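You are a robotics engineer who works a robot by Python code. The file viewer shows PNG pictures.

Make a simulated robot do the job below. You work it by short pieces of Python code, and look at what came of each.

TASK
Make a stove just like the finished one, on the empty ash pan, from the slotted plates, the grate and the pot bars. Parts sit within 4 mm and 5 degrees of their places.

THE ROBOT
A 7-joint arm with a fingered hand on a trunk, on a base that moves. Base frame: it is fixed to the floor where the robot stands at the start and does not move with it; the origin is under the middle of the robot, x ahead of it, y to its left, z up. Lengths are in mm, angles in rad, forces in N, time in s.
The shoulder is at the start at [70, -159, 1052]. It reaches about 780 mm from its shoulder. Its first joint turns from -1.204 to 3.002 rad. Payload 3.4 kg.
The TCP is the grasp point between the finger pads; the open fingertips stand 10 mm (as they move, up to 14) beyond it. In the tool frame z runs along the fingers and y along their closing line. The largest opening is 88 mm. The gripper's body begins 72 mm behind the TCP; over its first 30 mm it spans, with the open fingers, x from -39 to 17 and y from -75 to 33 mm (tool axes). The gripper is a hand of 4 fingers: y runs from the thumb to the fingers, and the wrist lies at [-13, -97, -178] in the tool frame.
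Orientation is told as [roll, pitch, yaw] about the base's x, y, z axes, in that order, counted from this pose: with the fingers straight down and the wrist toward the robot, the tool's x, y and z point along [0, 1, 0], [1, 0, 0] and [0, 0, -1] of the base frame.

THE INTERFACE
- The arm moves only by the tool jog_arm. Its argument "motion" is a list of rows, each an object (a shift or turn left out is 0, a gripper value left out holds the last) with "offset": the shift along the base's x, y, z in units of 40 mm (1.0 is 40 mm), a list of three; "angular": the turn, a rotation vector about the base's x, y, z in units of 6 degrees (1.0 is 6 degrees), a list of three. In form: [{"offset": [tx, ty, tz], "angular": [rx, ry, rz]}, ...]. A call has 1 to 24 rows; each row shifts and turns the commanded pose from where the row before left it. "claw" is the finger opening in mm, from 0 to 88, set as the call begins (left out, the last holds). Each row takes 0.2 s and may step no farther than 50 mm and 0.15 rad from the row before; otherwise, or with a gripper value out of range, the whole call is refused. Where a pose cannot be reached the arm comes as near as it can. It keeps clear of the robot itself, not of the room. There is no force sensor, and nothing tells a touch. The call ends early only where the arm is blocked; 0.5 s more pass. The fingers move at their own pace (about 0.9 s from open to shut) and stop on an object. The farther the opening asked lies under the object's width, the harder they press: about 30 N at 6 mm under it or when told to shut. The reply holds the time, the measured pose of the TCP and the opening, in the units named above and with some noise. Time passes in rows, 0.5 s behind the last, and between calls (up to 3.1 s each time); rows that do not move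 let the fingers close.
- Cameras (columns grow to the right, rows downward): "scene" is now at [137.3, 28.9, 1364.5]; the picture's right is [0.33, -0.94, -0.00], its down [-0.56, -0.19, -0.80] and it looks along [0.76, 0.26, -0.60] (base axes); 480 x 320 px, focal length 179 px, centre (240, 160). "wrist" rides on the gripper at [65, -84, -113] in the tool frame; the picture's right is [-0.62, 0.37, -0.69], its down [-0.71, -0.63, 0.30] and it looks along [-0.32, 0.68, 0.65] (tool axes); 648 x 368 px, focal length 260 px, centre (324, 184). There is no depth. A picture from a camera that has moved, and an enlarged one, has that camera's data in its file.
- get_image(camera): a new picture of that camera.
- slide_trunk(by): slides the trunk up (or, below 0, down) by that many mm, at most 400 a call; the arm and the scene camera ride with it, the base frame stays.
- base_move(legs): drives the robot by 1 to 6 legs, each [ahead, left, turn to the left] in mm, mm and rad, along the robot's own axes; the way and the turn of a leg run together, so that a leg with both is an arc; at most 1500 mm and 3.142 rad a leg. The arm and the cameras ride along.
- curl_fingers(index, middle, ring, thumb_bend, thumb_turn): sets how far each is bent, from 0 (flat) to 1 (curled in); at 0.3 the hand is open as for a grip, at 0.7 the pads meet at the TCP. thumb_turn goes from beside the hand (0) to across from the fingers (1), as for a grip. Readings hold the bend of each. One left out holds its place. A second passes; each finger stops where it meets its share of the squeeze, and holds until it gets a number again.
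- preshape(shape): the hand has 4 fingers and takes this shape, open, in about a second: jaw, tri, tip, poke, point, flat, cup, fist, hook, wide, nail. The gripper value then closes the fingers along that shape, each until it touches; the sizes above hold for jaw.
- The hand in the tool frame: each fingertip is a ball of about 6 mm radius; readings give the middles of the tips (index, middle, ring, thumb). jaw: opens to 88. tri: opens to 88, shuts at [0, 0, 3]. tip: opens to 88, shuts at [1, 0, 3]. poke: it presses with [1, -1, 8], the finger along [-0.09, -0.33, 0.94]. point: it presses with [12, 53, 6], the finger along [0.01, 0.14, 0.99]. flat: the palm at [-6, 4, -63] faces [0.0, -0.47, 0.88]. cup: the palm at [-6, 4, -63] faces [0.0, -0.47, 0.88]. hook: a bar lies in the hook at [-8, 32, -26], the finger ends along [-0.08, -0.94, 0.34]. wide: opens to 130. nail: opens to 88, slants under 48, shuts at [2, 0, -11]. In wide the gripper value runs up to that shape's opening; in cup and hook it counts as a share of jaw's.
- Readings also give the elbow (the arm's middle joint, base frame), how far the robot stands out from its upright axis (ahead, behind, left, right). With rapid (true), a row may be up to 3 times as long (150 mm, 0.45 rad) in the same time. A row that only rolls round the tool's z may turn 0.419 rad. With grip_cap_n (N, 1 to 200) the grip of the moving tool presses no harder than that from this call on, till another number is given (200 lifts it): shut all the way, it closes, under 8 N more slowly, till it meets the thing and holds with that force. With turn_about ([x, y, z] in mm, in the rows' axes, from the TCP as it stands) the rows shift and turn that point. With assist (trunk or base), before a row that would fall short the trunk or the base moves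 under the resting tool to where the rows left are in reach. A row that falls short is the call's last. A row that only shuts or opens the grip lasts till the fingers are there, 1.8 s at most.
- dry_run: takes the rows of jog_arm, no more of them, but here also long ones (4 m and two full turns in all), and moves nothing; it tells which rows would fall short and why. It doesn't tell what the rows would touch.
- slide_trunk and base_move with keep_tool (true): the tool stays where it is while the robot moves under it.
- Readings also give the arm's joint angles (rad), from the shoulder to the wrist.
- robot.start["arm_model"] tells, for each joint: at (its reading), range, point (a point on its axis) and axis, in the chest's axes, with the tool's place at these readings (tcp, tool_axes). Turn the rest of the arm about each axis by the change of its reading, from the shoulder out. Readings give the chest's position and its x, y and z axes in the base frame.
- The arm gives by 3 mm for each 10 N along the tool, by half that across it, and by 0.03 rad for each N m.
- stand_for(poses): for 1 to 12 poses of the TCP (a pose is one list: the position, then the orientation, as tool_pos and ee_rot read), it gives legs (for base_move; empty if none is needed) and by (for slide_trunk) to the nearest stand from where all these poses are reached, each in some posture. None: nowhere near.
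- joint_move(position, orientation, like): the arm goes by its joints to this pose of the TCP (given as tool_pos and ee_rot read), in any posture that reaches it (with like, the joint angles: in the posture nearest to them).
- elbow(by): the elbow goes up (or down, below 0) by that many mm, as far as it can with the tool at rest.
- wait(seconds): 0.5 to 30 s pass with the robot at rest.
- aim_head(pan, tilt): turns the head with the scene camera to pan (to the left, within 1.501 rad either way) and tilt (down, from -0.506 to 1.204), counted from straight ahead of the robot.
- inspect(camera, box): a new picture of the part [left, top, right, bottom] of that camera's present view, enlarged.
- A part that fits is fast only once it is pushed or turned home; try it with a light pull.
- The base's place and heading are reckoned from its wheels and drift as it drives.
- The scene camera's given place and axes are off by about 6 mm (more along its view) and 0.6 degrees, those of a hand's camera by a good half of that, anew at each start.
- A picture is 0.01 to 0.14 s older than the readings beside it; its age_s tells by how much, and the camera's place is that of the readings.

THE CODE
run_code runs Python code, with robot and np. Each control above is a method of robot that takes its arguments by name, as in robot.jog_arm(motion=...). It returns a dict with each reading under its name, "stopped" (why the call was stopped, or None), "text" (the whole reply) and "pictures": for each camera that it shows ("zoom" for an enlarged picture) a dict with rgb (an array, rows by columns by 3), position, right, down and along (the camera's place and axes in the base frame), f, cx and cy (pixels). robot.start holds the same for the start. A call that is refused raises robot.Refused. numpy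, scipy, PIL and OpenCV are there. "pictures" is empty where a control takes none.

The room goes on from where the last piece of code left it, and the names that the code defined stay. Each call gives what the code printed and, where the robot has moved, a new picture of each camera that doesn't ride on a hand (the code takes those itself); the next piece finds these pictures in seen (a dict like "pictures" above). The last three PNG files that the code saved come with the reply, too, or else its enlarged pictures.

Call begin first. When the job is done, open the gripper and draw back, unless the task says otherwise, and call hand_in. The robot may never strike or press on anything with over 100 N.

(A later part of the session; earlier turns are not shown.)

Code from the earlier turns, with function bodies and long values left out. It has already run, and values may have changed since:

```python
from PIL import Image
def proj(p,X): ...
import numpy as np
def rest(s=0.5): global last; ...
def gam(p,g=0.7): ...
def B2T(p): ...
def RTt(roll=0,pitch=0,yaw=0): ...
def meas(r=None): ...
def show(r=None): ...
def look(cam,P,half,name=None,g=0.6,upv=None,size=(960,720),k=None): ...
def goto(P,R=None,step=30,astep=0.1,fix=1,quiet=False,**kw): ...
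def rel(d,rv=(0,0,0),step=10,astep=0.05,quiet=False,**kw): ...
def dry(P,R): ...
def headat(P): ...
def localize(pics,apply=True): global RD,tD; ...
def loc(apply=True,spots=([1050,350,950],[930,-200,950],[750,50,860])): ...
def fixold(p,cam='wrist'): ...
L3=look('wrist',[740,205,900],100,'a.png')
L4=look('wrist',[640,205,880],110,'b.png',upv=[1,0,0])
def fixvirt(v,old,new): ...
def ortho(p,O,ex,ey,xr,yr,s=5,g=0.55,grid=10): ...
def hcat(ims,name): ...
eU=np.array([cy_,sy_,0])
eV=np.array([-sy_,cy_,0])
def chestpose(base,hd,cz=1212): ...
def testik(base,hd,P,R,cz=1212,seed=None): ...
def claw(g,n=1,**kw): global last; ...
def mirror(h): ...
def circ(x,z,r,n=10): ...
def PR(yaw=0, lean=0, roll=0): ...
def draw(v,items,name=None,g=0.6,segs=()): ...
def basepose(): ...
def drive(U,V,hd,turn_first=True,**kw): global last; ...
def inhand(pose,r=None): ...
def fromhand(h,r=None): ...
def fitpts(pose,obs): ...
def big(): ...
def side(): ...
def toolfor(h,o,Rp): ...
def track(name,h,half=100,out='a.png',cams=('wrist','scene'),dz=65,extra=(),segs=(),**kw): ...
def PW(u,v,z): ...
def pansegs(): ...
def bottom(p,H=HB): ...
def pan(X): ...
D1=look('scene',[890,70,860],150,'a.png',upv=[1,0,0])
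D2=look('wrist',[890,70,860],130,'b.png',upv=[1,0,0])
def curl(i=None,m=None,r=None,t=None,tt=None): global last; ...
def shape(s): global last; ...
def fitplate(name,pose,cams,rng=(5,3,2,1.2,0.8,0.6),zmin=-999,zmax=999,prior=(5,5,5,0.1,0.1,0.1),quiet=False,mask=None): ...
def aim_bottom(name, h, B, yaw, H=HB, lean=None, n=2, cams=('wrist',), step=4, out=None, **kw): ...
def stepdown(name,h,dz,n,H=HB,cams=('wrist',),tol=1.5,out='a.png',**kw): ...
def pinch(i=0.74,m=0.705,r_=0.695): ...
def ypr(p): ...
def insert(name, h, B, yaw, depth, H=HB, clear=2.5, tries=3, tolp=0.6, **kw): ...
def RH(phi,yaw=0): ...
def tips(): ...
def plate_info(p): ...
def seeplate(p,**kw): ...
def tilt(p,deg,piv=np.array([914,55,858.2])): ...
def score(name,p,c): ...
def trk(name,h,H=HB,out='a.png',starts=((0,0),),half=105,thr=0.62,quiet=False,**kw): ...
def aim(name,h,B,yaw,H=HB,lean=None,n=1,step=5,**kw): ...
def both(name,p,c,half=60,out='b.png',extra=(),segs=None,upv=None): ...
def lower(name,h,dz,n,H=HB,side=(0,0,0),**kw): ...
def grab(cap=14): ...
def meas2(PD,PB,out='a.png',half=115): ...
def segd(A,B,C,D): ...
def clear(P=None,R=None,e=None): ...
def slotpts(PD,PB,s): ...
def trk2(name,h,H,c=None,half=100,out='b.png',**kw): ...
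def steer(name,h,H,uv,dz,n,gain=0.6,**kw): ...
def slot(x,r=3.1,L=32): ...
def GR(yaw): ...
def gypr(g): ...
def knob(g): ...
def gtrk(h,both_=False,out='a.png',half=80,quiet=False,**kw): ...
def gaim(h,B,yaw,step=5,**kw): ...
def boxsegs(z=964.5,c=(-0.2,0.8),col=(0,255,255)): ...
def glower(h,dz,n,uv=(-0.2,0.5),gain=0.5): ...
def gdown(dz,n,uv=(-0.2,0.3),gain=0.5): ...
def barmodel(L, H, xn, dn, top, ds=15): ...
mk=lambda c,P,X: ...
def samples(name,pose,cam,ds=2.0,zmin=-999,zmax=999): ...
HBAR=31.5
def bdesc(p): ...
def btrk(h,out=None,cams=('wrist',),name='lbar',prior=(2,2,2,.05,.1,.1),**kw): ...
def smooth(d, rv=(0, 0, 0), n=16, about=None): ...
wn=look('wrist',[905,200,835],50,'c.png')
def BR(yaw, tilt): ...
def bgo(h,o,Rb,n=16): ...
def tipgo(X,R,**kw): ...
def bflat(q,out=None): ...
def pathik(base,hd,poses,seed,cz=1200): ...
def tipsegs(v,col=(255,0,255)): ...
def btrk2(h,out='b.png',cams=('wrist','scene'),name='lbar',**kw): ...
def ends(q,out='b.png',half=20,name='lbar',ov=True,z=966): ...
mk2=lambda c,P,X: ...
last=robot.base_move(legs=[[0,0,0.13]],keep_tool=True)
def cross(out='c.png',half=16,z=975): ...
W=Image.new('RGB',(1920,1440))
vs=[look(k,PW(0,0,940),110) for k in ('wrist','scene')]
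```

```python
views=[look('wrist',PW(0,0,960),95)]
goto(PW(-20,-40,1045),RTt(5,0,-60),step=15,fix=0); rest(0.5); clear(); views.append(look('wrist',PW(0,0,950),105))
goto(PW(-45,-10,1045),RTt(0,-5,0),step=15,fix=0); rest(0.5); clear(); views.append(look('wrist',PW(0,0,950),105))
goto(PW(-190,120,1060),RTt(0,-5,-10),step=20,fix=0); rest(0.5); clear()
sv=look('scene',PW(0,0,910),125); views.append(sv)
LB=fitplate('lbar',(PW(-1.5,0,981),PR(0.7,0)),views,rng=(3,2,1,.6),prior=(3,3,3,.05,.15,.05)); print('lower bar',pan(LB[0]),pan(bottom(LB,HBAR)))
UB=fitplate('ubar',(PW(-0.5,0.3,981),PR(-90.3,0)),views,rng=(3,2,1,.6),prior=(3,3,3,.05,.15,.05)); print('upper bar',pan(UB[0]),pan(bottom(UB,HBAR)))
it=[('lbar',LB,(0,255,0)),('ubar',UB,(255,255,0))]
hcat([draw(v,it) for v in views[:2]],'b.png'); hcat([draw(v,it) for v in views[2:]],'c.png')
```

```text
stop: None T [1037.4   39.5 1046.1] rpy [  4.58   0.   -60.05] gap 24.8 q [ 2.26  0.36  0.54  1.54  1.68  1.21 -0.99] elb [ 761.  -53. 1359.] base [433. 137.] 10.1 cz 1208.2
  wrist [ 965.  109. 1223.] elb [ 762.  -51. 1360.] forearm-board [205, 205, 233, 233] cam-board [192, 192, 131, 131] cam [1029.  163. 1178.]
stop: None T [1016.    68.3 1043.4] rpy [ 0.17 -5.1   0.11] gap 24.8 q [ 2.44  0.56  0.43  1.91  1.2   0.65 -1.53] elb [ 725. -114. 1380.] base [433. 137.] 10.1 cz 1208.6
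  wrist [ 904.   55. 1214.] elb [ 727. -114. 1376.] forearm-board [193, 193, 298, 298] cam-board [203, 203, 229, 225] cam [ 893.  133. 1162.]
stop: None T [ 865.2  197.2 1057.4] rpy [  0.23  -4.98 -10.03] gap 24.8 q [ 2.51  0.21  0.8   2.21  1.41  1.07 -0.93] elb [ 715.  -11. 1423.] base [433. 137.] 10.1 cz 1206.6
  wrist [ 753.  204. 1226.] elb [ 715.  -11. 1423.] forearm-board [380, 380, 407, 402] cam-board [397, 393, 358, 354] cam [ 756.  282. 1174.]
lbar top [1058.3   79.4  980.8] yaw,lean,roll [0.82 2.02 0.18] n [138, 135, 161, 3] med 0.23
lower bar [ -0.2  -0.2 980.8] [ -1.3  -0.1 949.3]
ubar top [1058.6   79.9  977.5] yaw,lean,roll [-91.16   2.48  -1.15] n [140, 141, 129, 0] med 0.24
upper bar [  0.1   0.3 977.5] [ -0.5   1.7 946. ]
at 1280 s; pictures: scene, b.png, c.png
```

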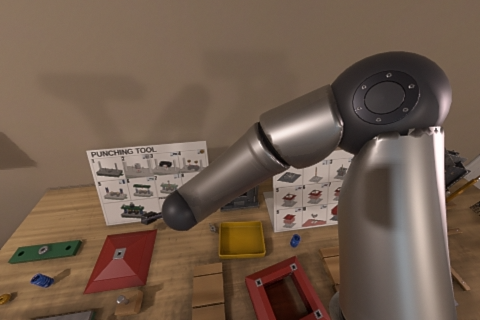

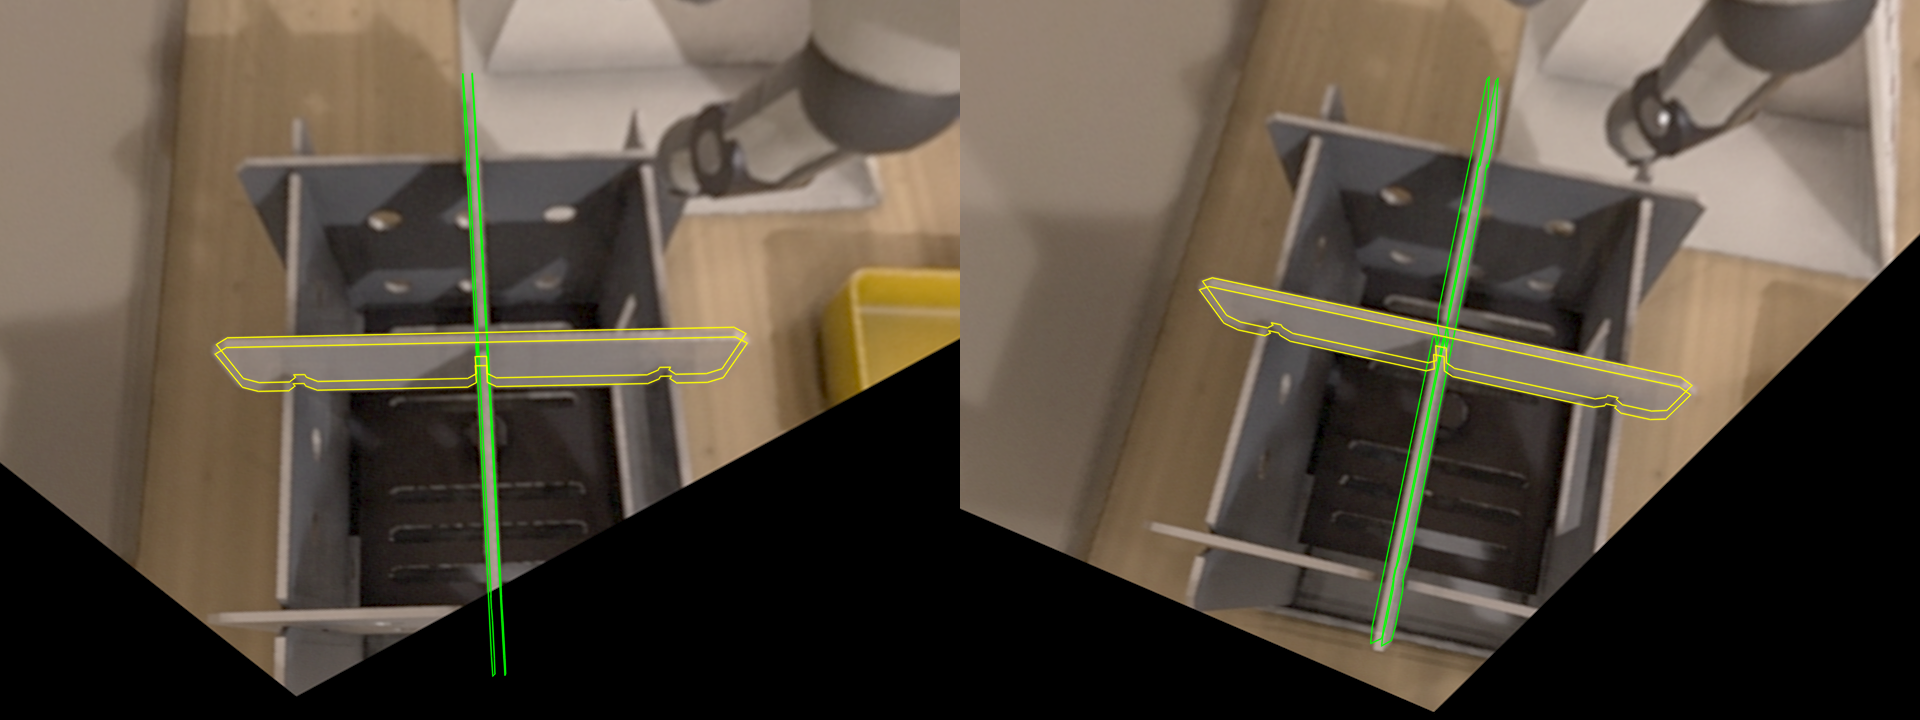

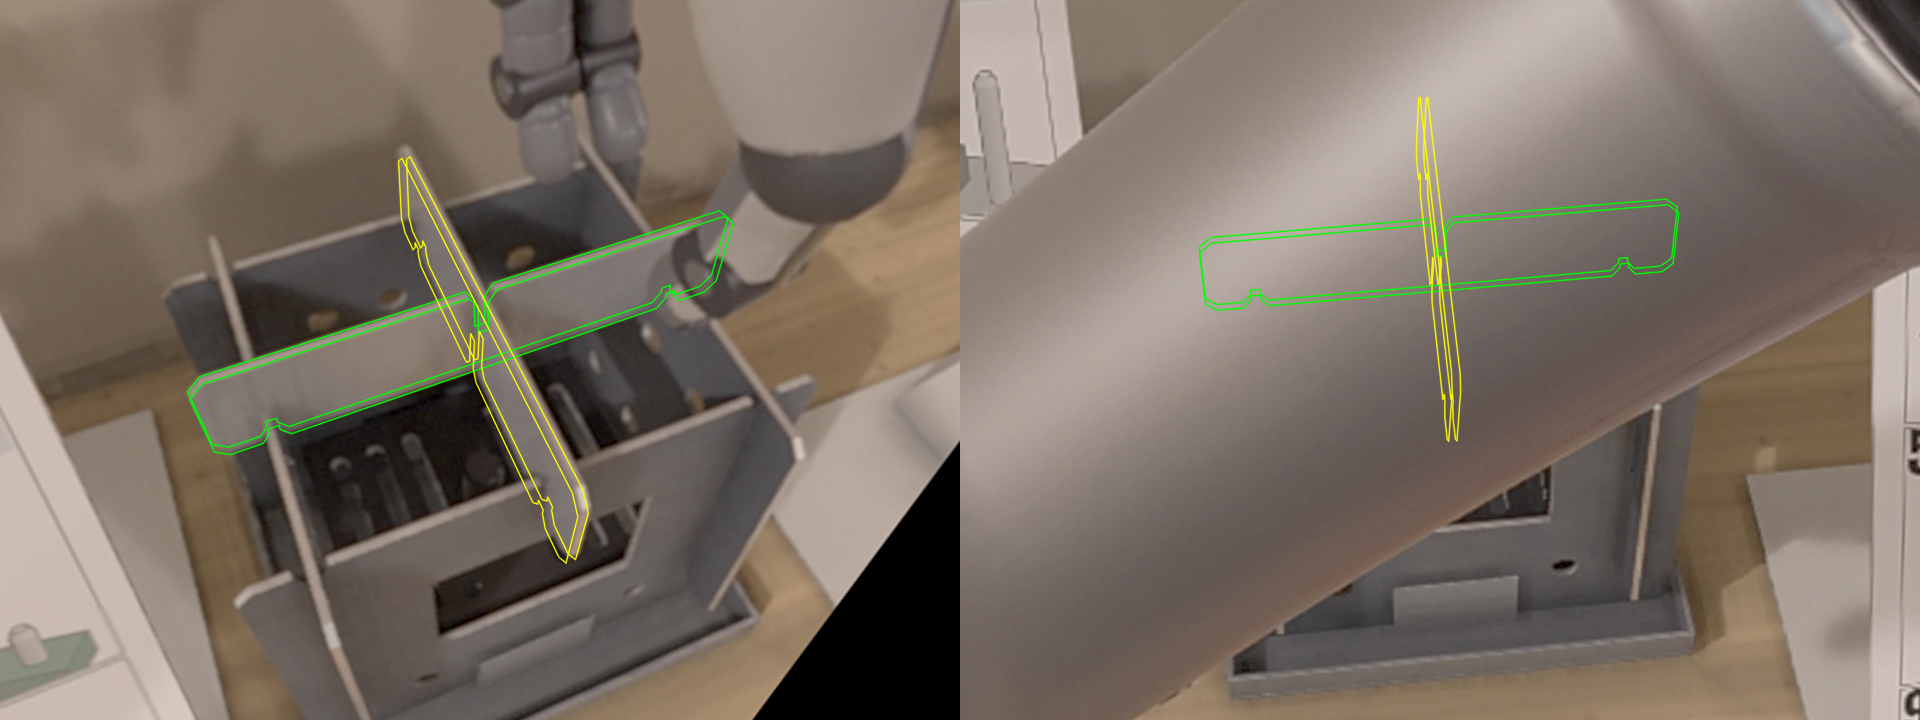

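```python
goto([880,330,1040],RTt(0,0,0),step=25,fix=0)
last=robot.elbow(by=1180-B2T(last['elbow'])[2]); show(); clear()
for k in ['S0','W0','S1','S2','S3','S4','F1','W1','P1','L1','R1','S5','B1','L2','R2','P2','P3','P4','P5','L3','L4','D1','D2']:
    p=globals()[k]; p=p.get('src',p)
    try:
        X=np.array([900,200,835.]); uv=proj(p,X); d=(X-p['position'])@p['along']; H_,W_=p['rgb'].shape[:2]
        if d>0 and 0<uv[0]<W_ and 0<uv[1]<H_: print(k,p['position'].round(),'px/mm %.2f'%(p['f']/d),uv.round())
    except Exception as e: print(k,e)
```

```text
stop: None T [ 879.2  329.2 1039.8] rpy [-0.17  0.11  0.22] gap 24.8 q [ 2.27 -0.06  0.94  1.74  1.55  1.04 -1.22] elb [ 741.   71. 1375.] base [433. 137.] 10.1 cz 1206.6
stop: None T [ 880.   329.6 1039. ] rpy [-0.11  0.06  0.17] gap 24.8 q [ 1.47  0.15  1.71  1.74  0.84  1.8  -1.52] elb [ 807.   27. 1180.] base [433. 137.] 10.1 cz 1204.0
  wrist [ 783.  317. 1217.] elb [ 807.   27. 1180.] forearm-board [239, 237, 357, 351] cam-board [487, 484, 345, 386] cam [ 768.  394. 1166.]
S0 [ 137.   29. 1364.] px/mm 0.19 [257. 153.]
S1 [ 116.  -68. 1368.] px/mm 0.30 [ 15. 232.]
S2 [ 108.   10. 1321.] px/mm 0.24 [233.  21.]
S3 [  74.   85. 1359.] px/mm 0.30 [472. 217.]
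S4 [ 136.   23. 1359.] px/mm 0.19 [248. 140.]
L1 [ 424.  207. 1510.] px/mm 0.70 [456.   3.]
R1 [ 424.  207. 1510.] px/mm 0.69 [57.  1.]
S5 [ 424.  207. 1510.] px/mm 0.23 [271. 202.]
L2 [ 473.   80. 1507.] px/mm 0.74 [280.  24.]
L3 [ 594.  202. 1176.] px/mm 0.81 [380. 135.]
L4 [ 594.  202. 1176.] px/mm 0.58 [274. 157.]
D1 [ 596.   98. 1484.] px/mm 0.91 [120. 167.]
D2 [ 880.   90. 1185.] px/mm 1.01 [ 63. 136.]
at 1283 s; pictures: scene
```

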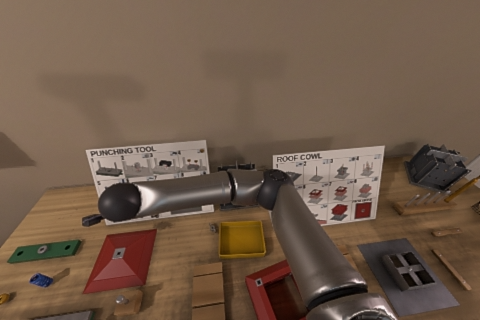

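```python
now=look('scene',[880,150,835],110)
ims=[ortho(p,[900,200,840],-eV,eU,(-45,45),(-45,45),5) for p in (L3,L4,D1,D2,now,wn)]
W=Image.new('RGB',(1350,900))
for i,im in enumerate(ims): W.paste(im,((i%3)*450,(i//3)*450))
W.save('b.png')
hcat([ortho(p,[860,100,858.5],-eV,eU,(-130,130),(-100,100),2.4,grid=20) for p in (L4,D1,look('scene',[860,100,850],140))],'c.png')
```

```text
at 1283 s; pictures: b.png, c.png
```

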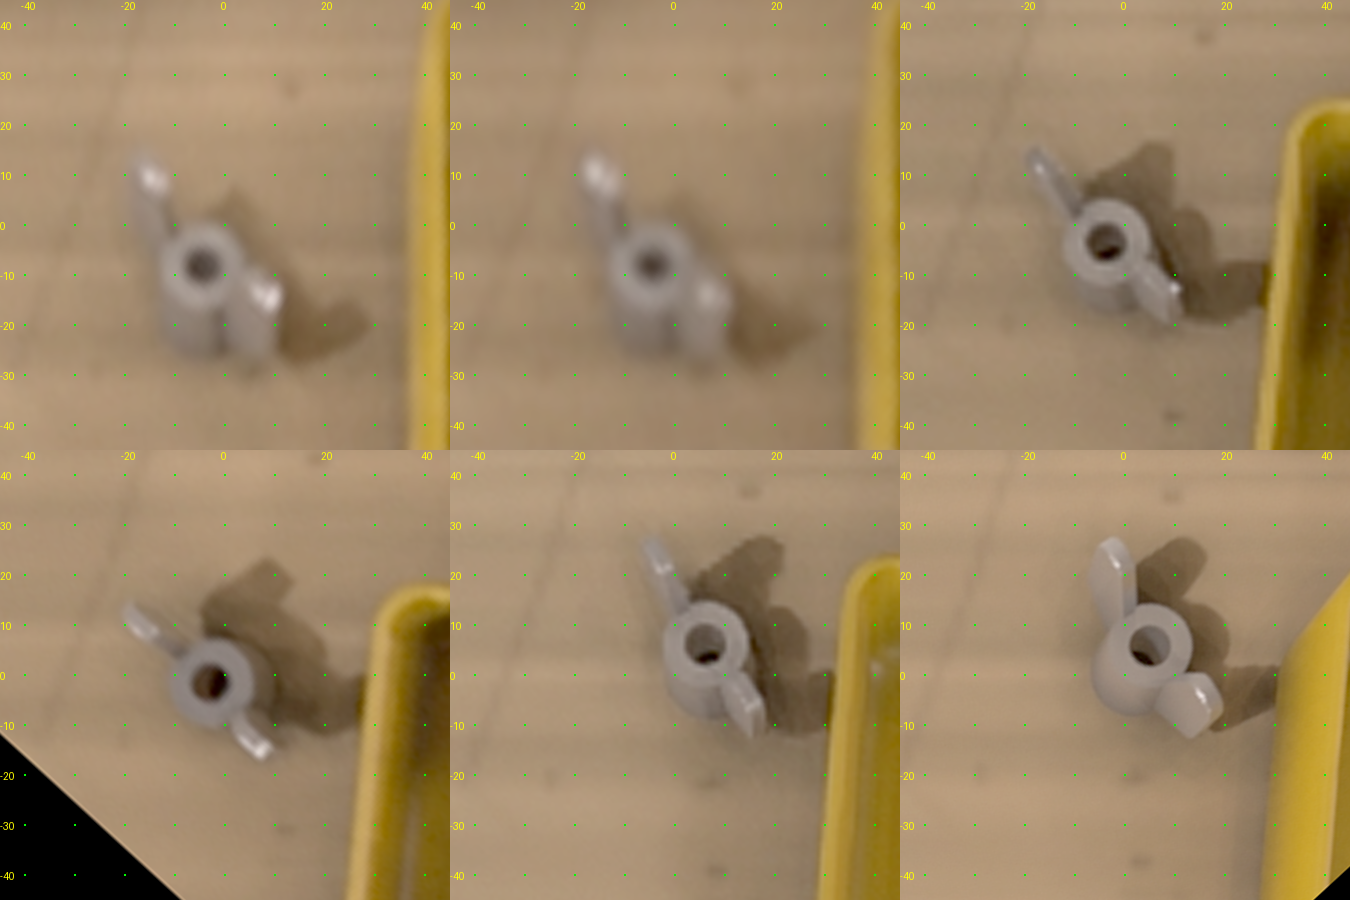

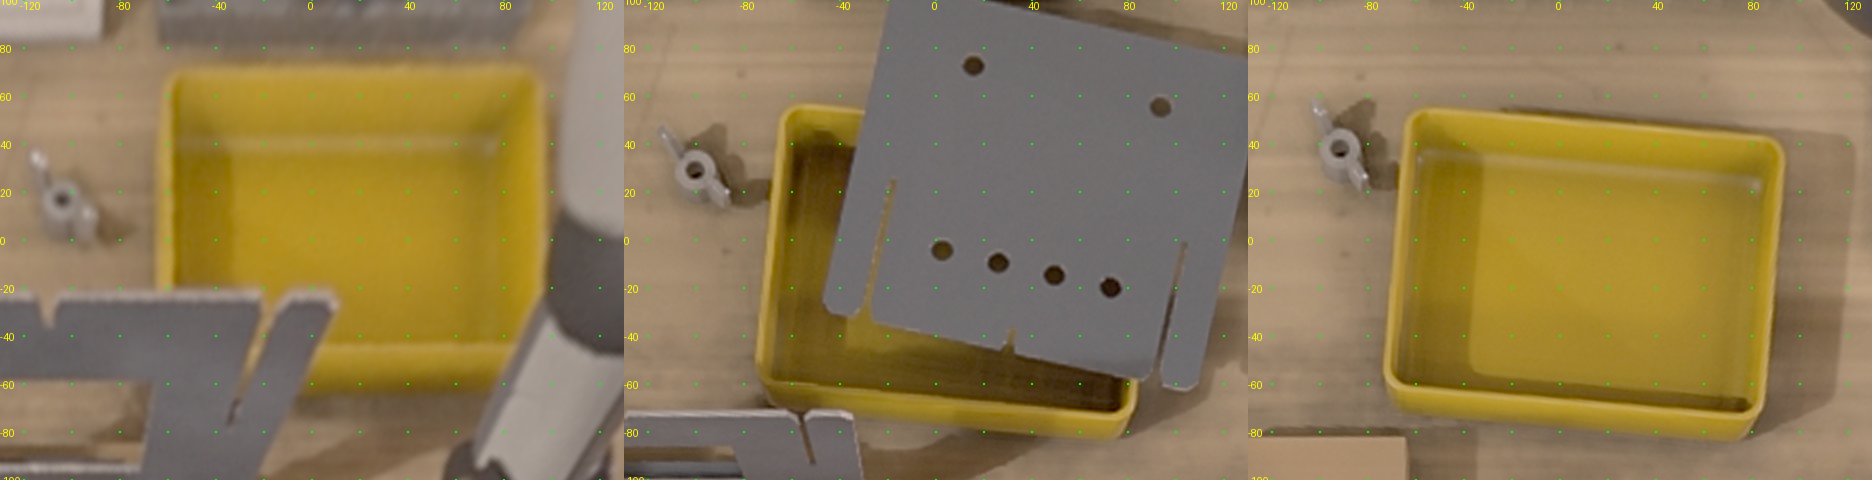

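```python
last=robot.elbow(by=1300-B2T(last['elbow'])[2])
goto([800,200,1100],RTt(0,0,0),step=25,fix=0)
drive(300,420,-25,turn_first=False)
headat(PW(0,0,900)); loc(); show()
fv=look('scene',PW(0,0,905),125)
ims=[draw(fv,[],g=0.5)]
W=Image.new('RGB',(1920,1280))
for i,k in enumerate(['F1','F2','M1','M2','M3','M4']):
    p=globals()[k]; im=Image.fromarray(gam(p,0.5)); im.thumbnail((640,640)); im=im.resize((640,int(640*im.height/im.width))); W.paste(im,((i%3)*640,(i//3)*640))
W.save('c.png'); ims[0].save('a.png')
```

```text
stop: None T [ 800.9  203.4 1101.4] rpy [ 0.   -0.11 -0.24] gap 24.8 q [ 2.15  0.54  1.34  2.36  1.38  1.53 -1.16] elb [ 761.  -88. 1346.] base [433. 137.] 10.1 cz 1212.0
stop: None T [ 643.1  265.1 1101. ] rpy [  0.06  -0.17 -34.33] gap 24.8 q [ 2.15  0.54  1.34  2.36  1.38  1.53 -1.16] elb [ 448.   48. 1349.] base [303. 417.] -24.1 cz 1212.9
localize: dyaw -0.65 deg, d -4.2 0.4; inliers 443 of 1012, med 0.92
stop: None T [ 642.3  268.7 1100.9] rpy [  0.06  -0.17 -34.97] gap 24.8 q [ 2.15  0.54  1.34  2.36  1.38  1.53 -1.16] elb [ 444.   54. 1349.] base [304. 424.] -24.7 cz 1212.9
at 1292 s; pictures: scene, c.png, a.png
```

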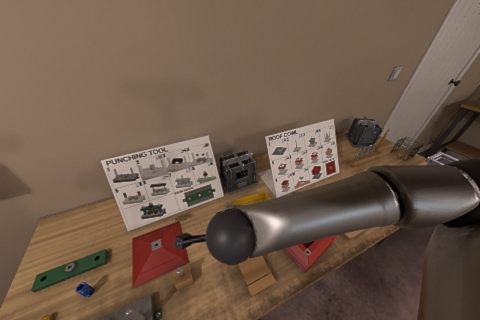

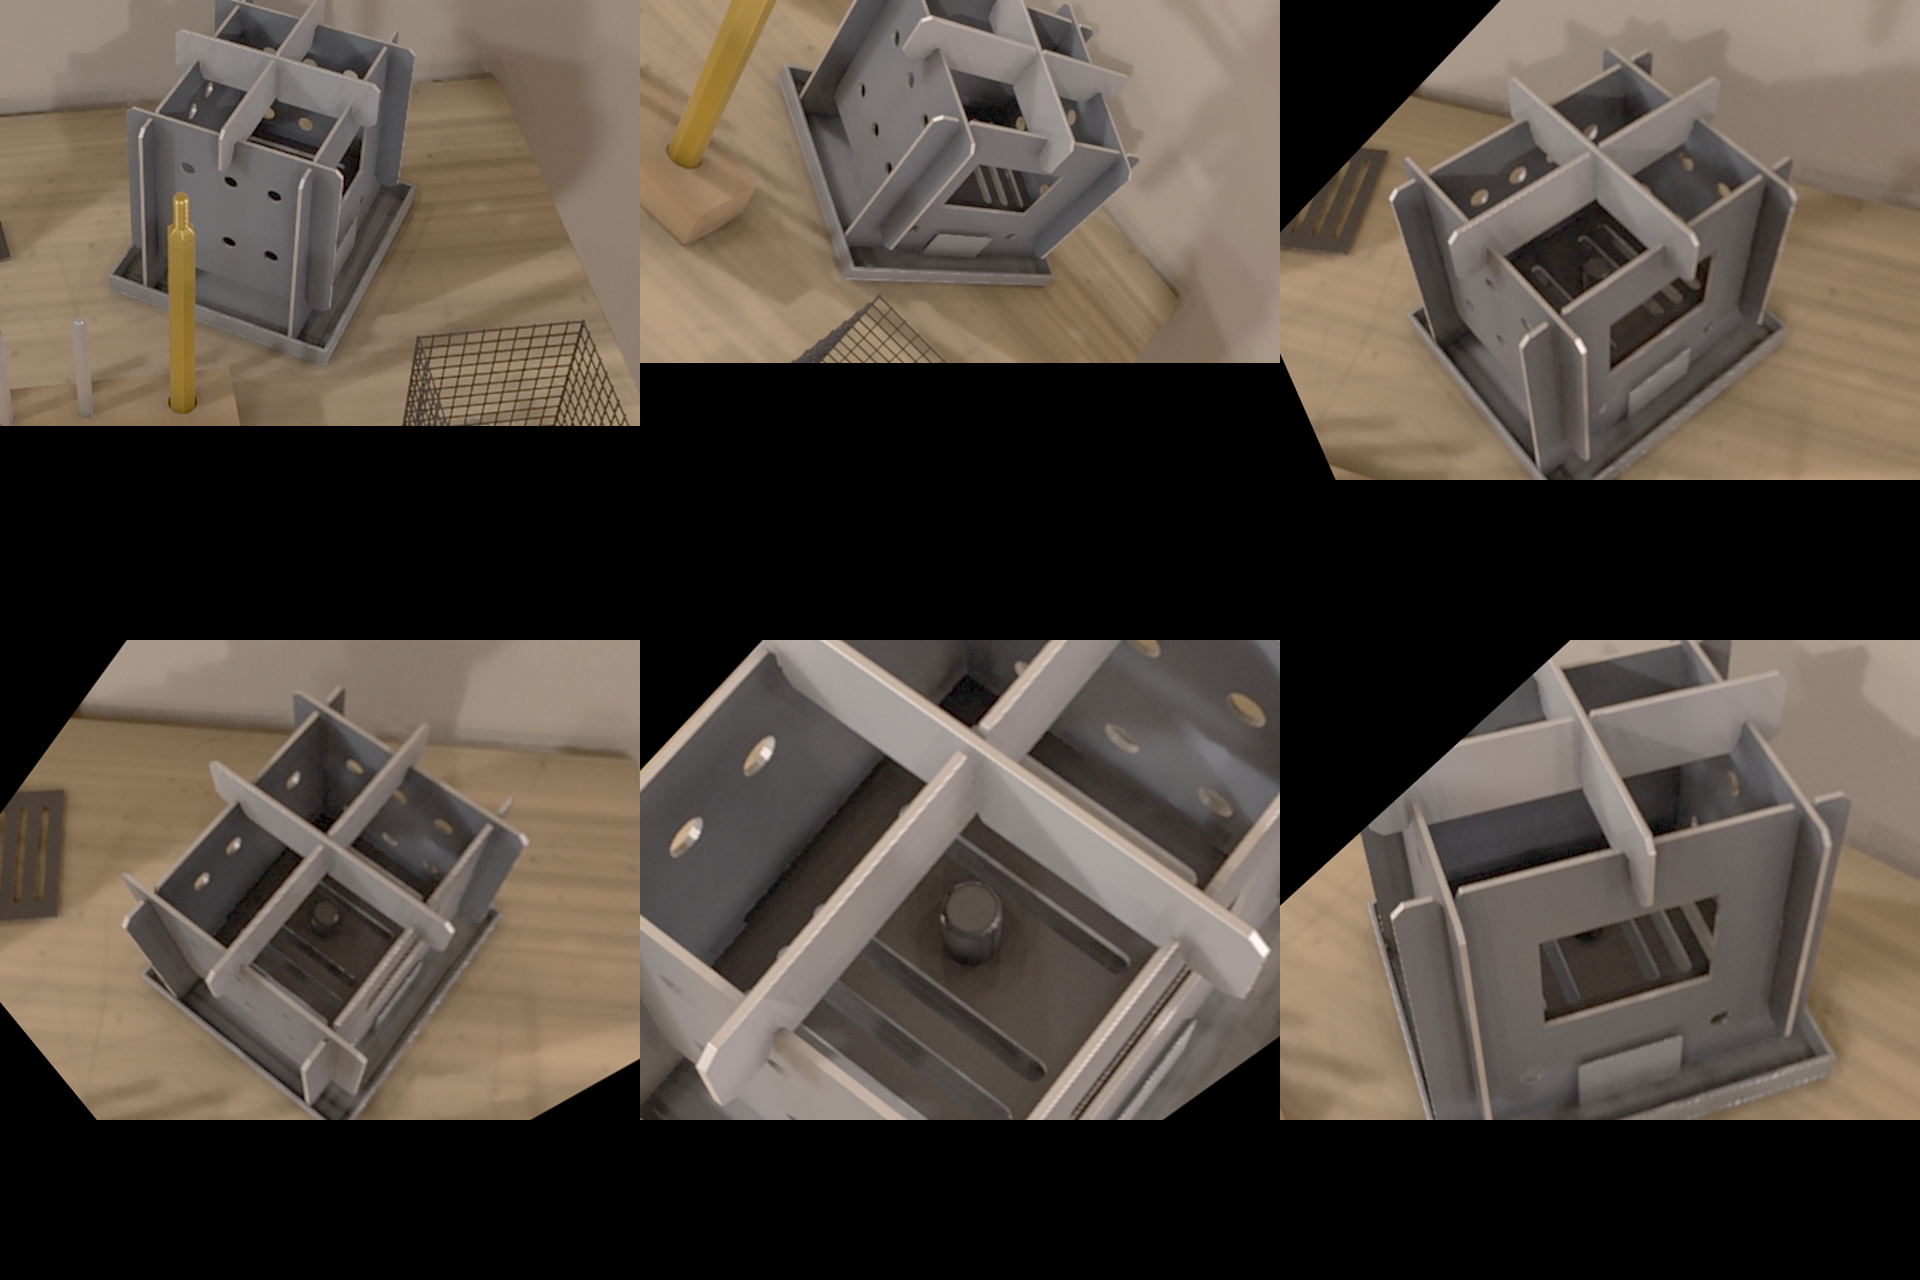

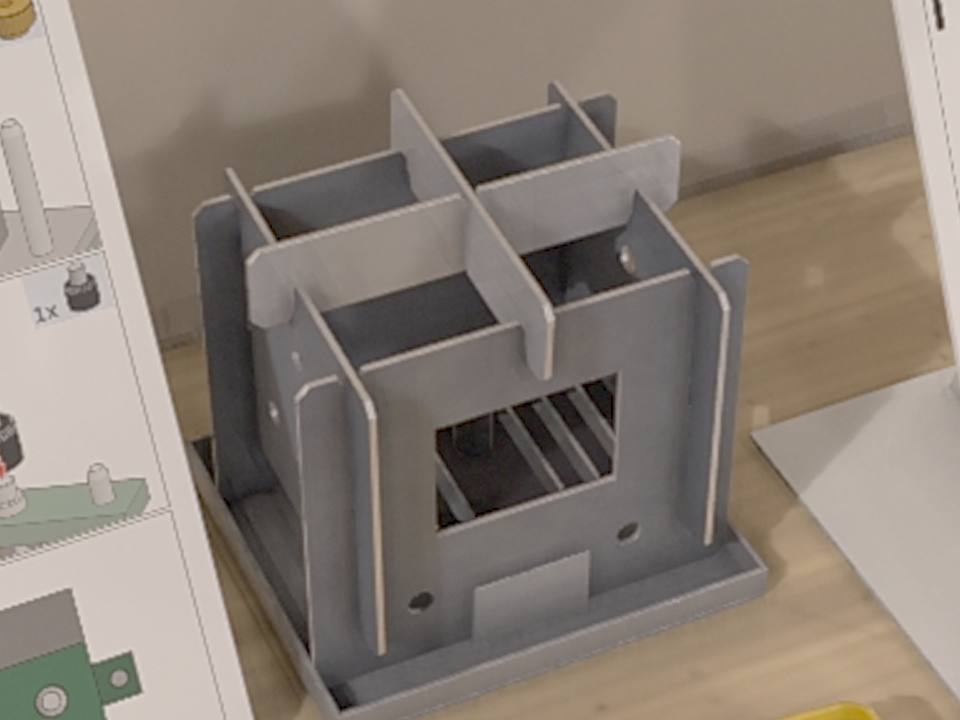

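```python
claw(80,3)
drive(150,330,-22,turn_first=False)
rest(3)
headat(PW(0,0,900)); loc(); show()
fv=look('scene',PW(0,0,900),115)
nom=[('door',(PW(-50,0.8,964.5),PR(0.7,0)),(0,255,0)),('side',(PW(0,62.3,964.5),PR(90.7,0)),(255,255,0)),('side',(PW(0,-60.7,964.5),PR(90.7,0)),(255,255,0)),('lbar',(PW(0,0.8,980.5),PR(0.7,0)),(0,255,255)),('ubar',(PW(0,0.8,980.5),PR(-89.3,0)),(255,0,255))]
hcat([draw(fv,[],g=0.5),draw(fv,nom,g=0.5,segs=pansegs())],'b.png'); print(last['finger_gap'])
```

```text
stop: None T [ 496.8  189.3 1100.7] rpy [  0.06  -0.11 -31.99] gap 79.1 q [ 2.15  0.54  1.34  2.36  1.38  1.53 -1.16] elb [ 314.  -38. 1347.] base [150. 331.] -21.6 cz 1212.1
localize: dyaw -0.06 deg, d -2.6 -3.2; inliers 482 of 1045, med 0.84
stop: None T [ 495.   187.5 1098.7] rpy [  0.06  -0.11 -32.06] gap 79.1 q [ 2.15  0.54  1.34  2.36  1.38  1.53 -1.16] elb [ 311.  -41. 1347.] base [148. 329.] -21.7 cz 1212.6
79.1
at 1299 s; pictures: scene, b.png
```

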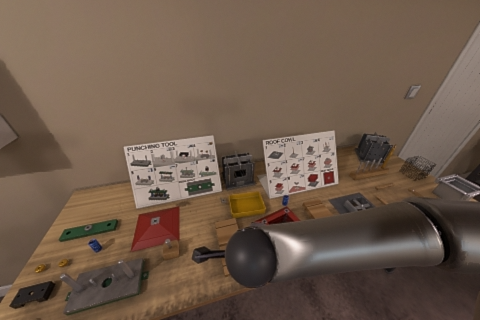

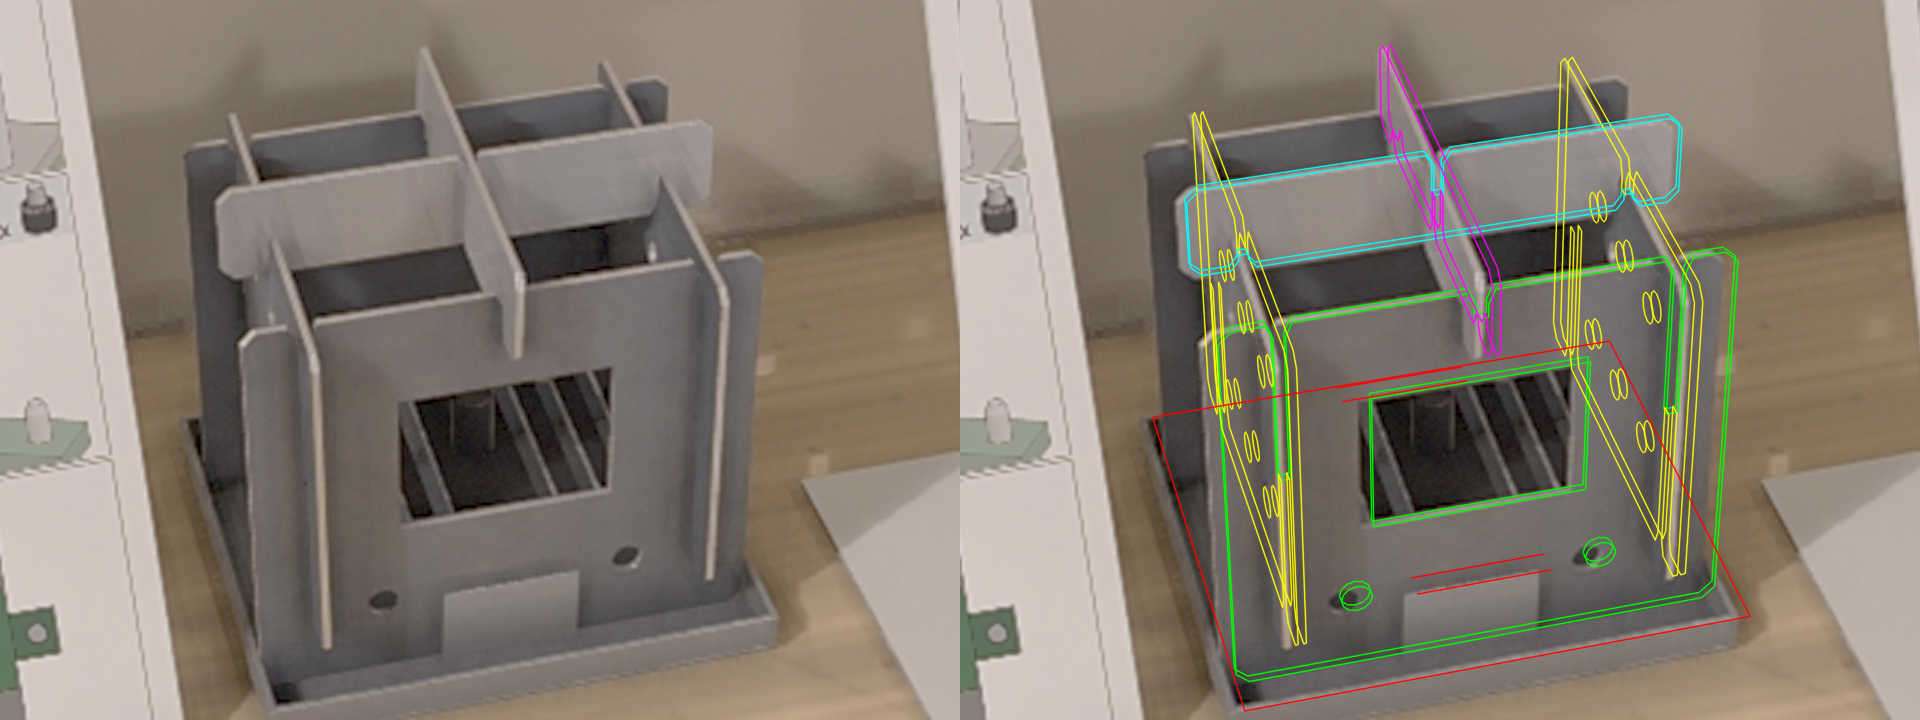

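Request:
hand_in()

```text
Handed in.
```

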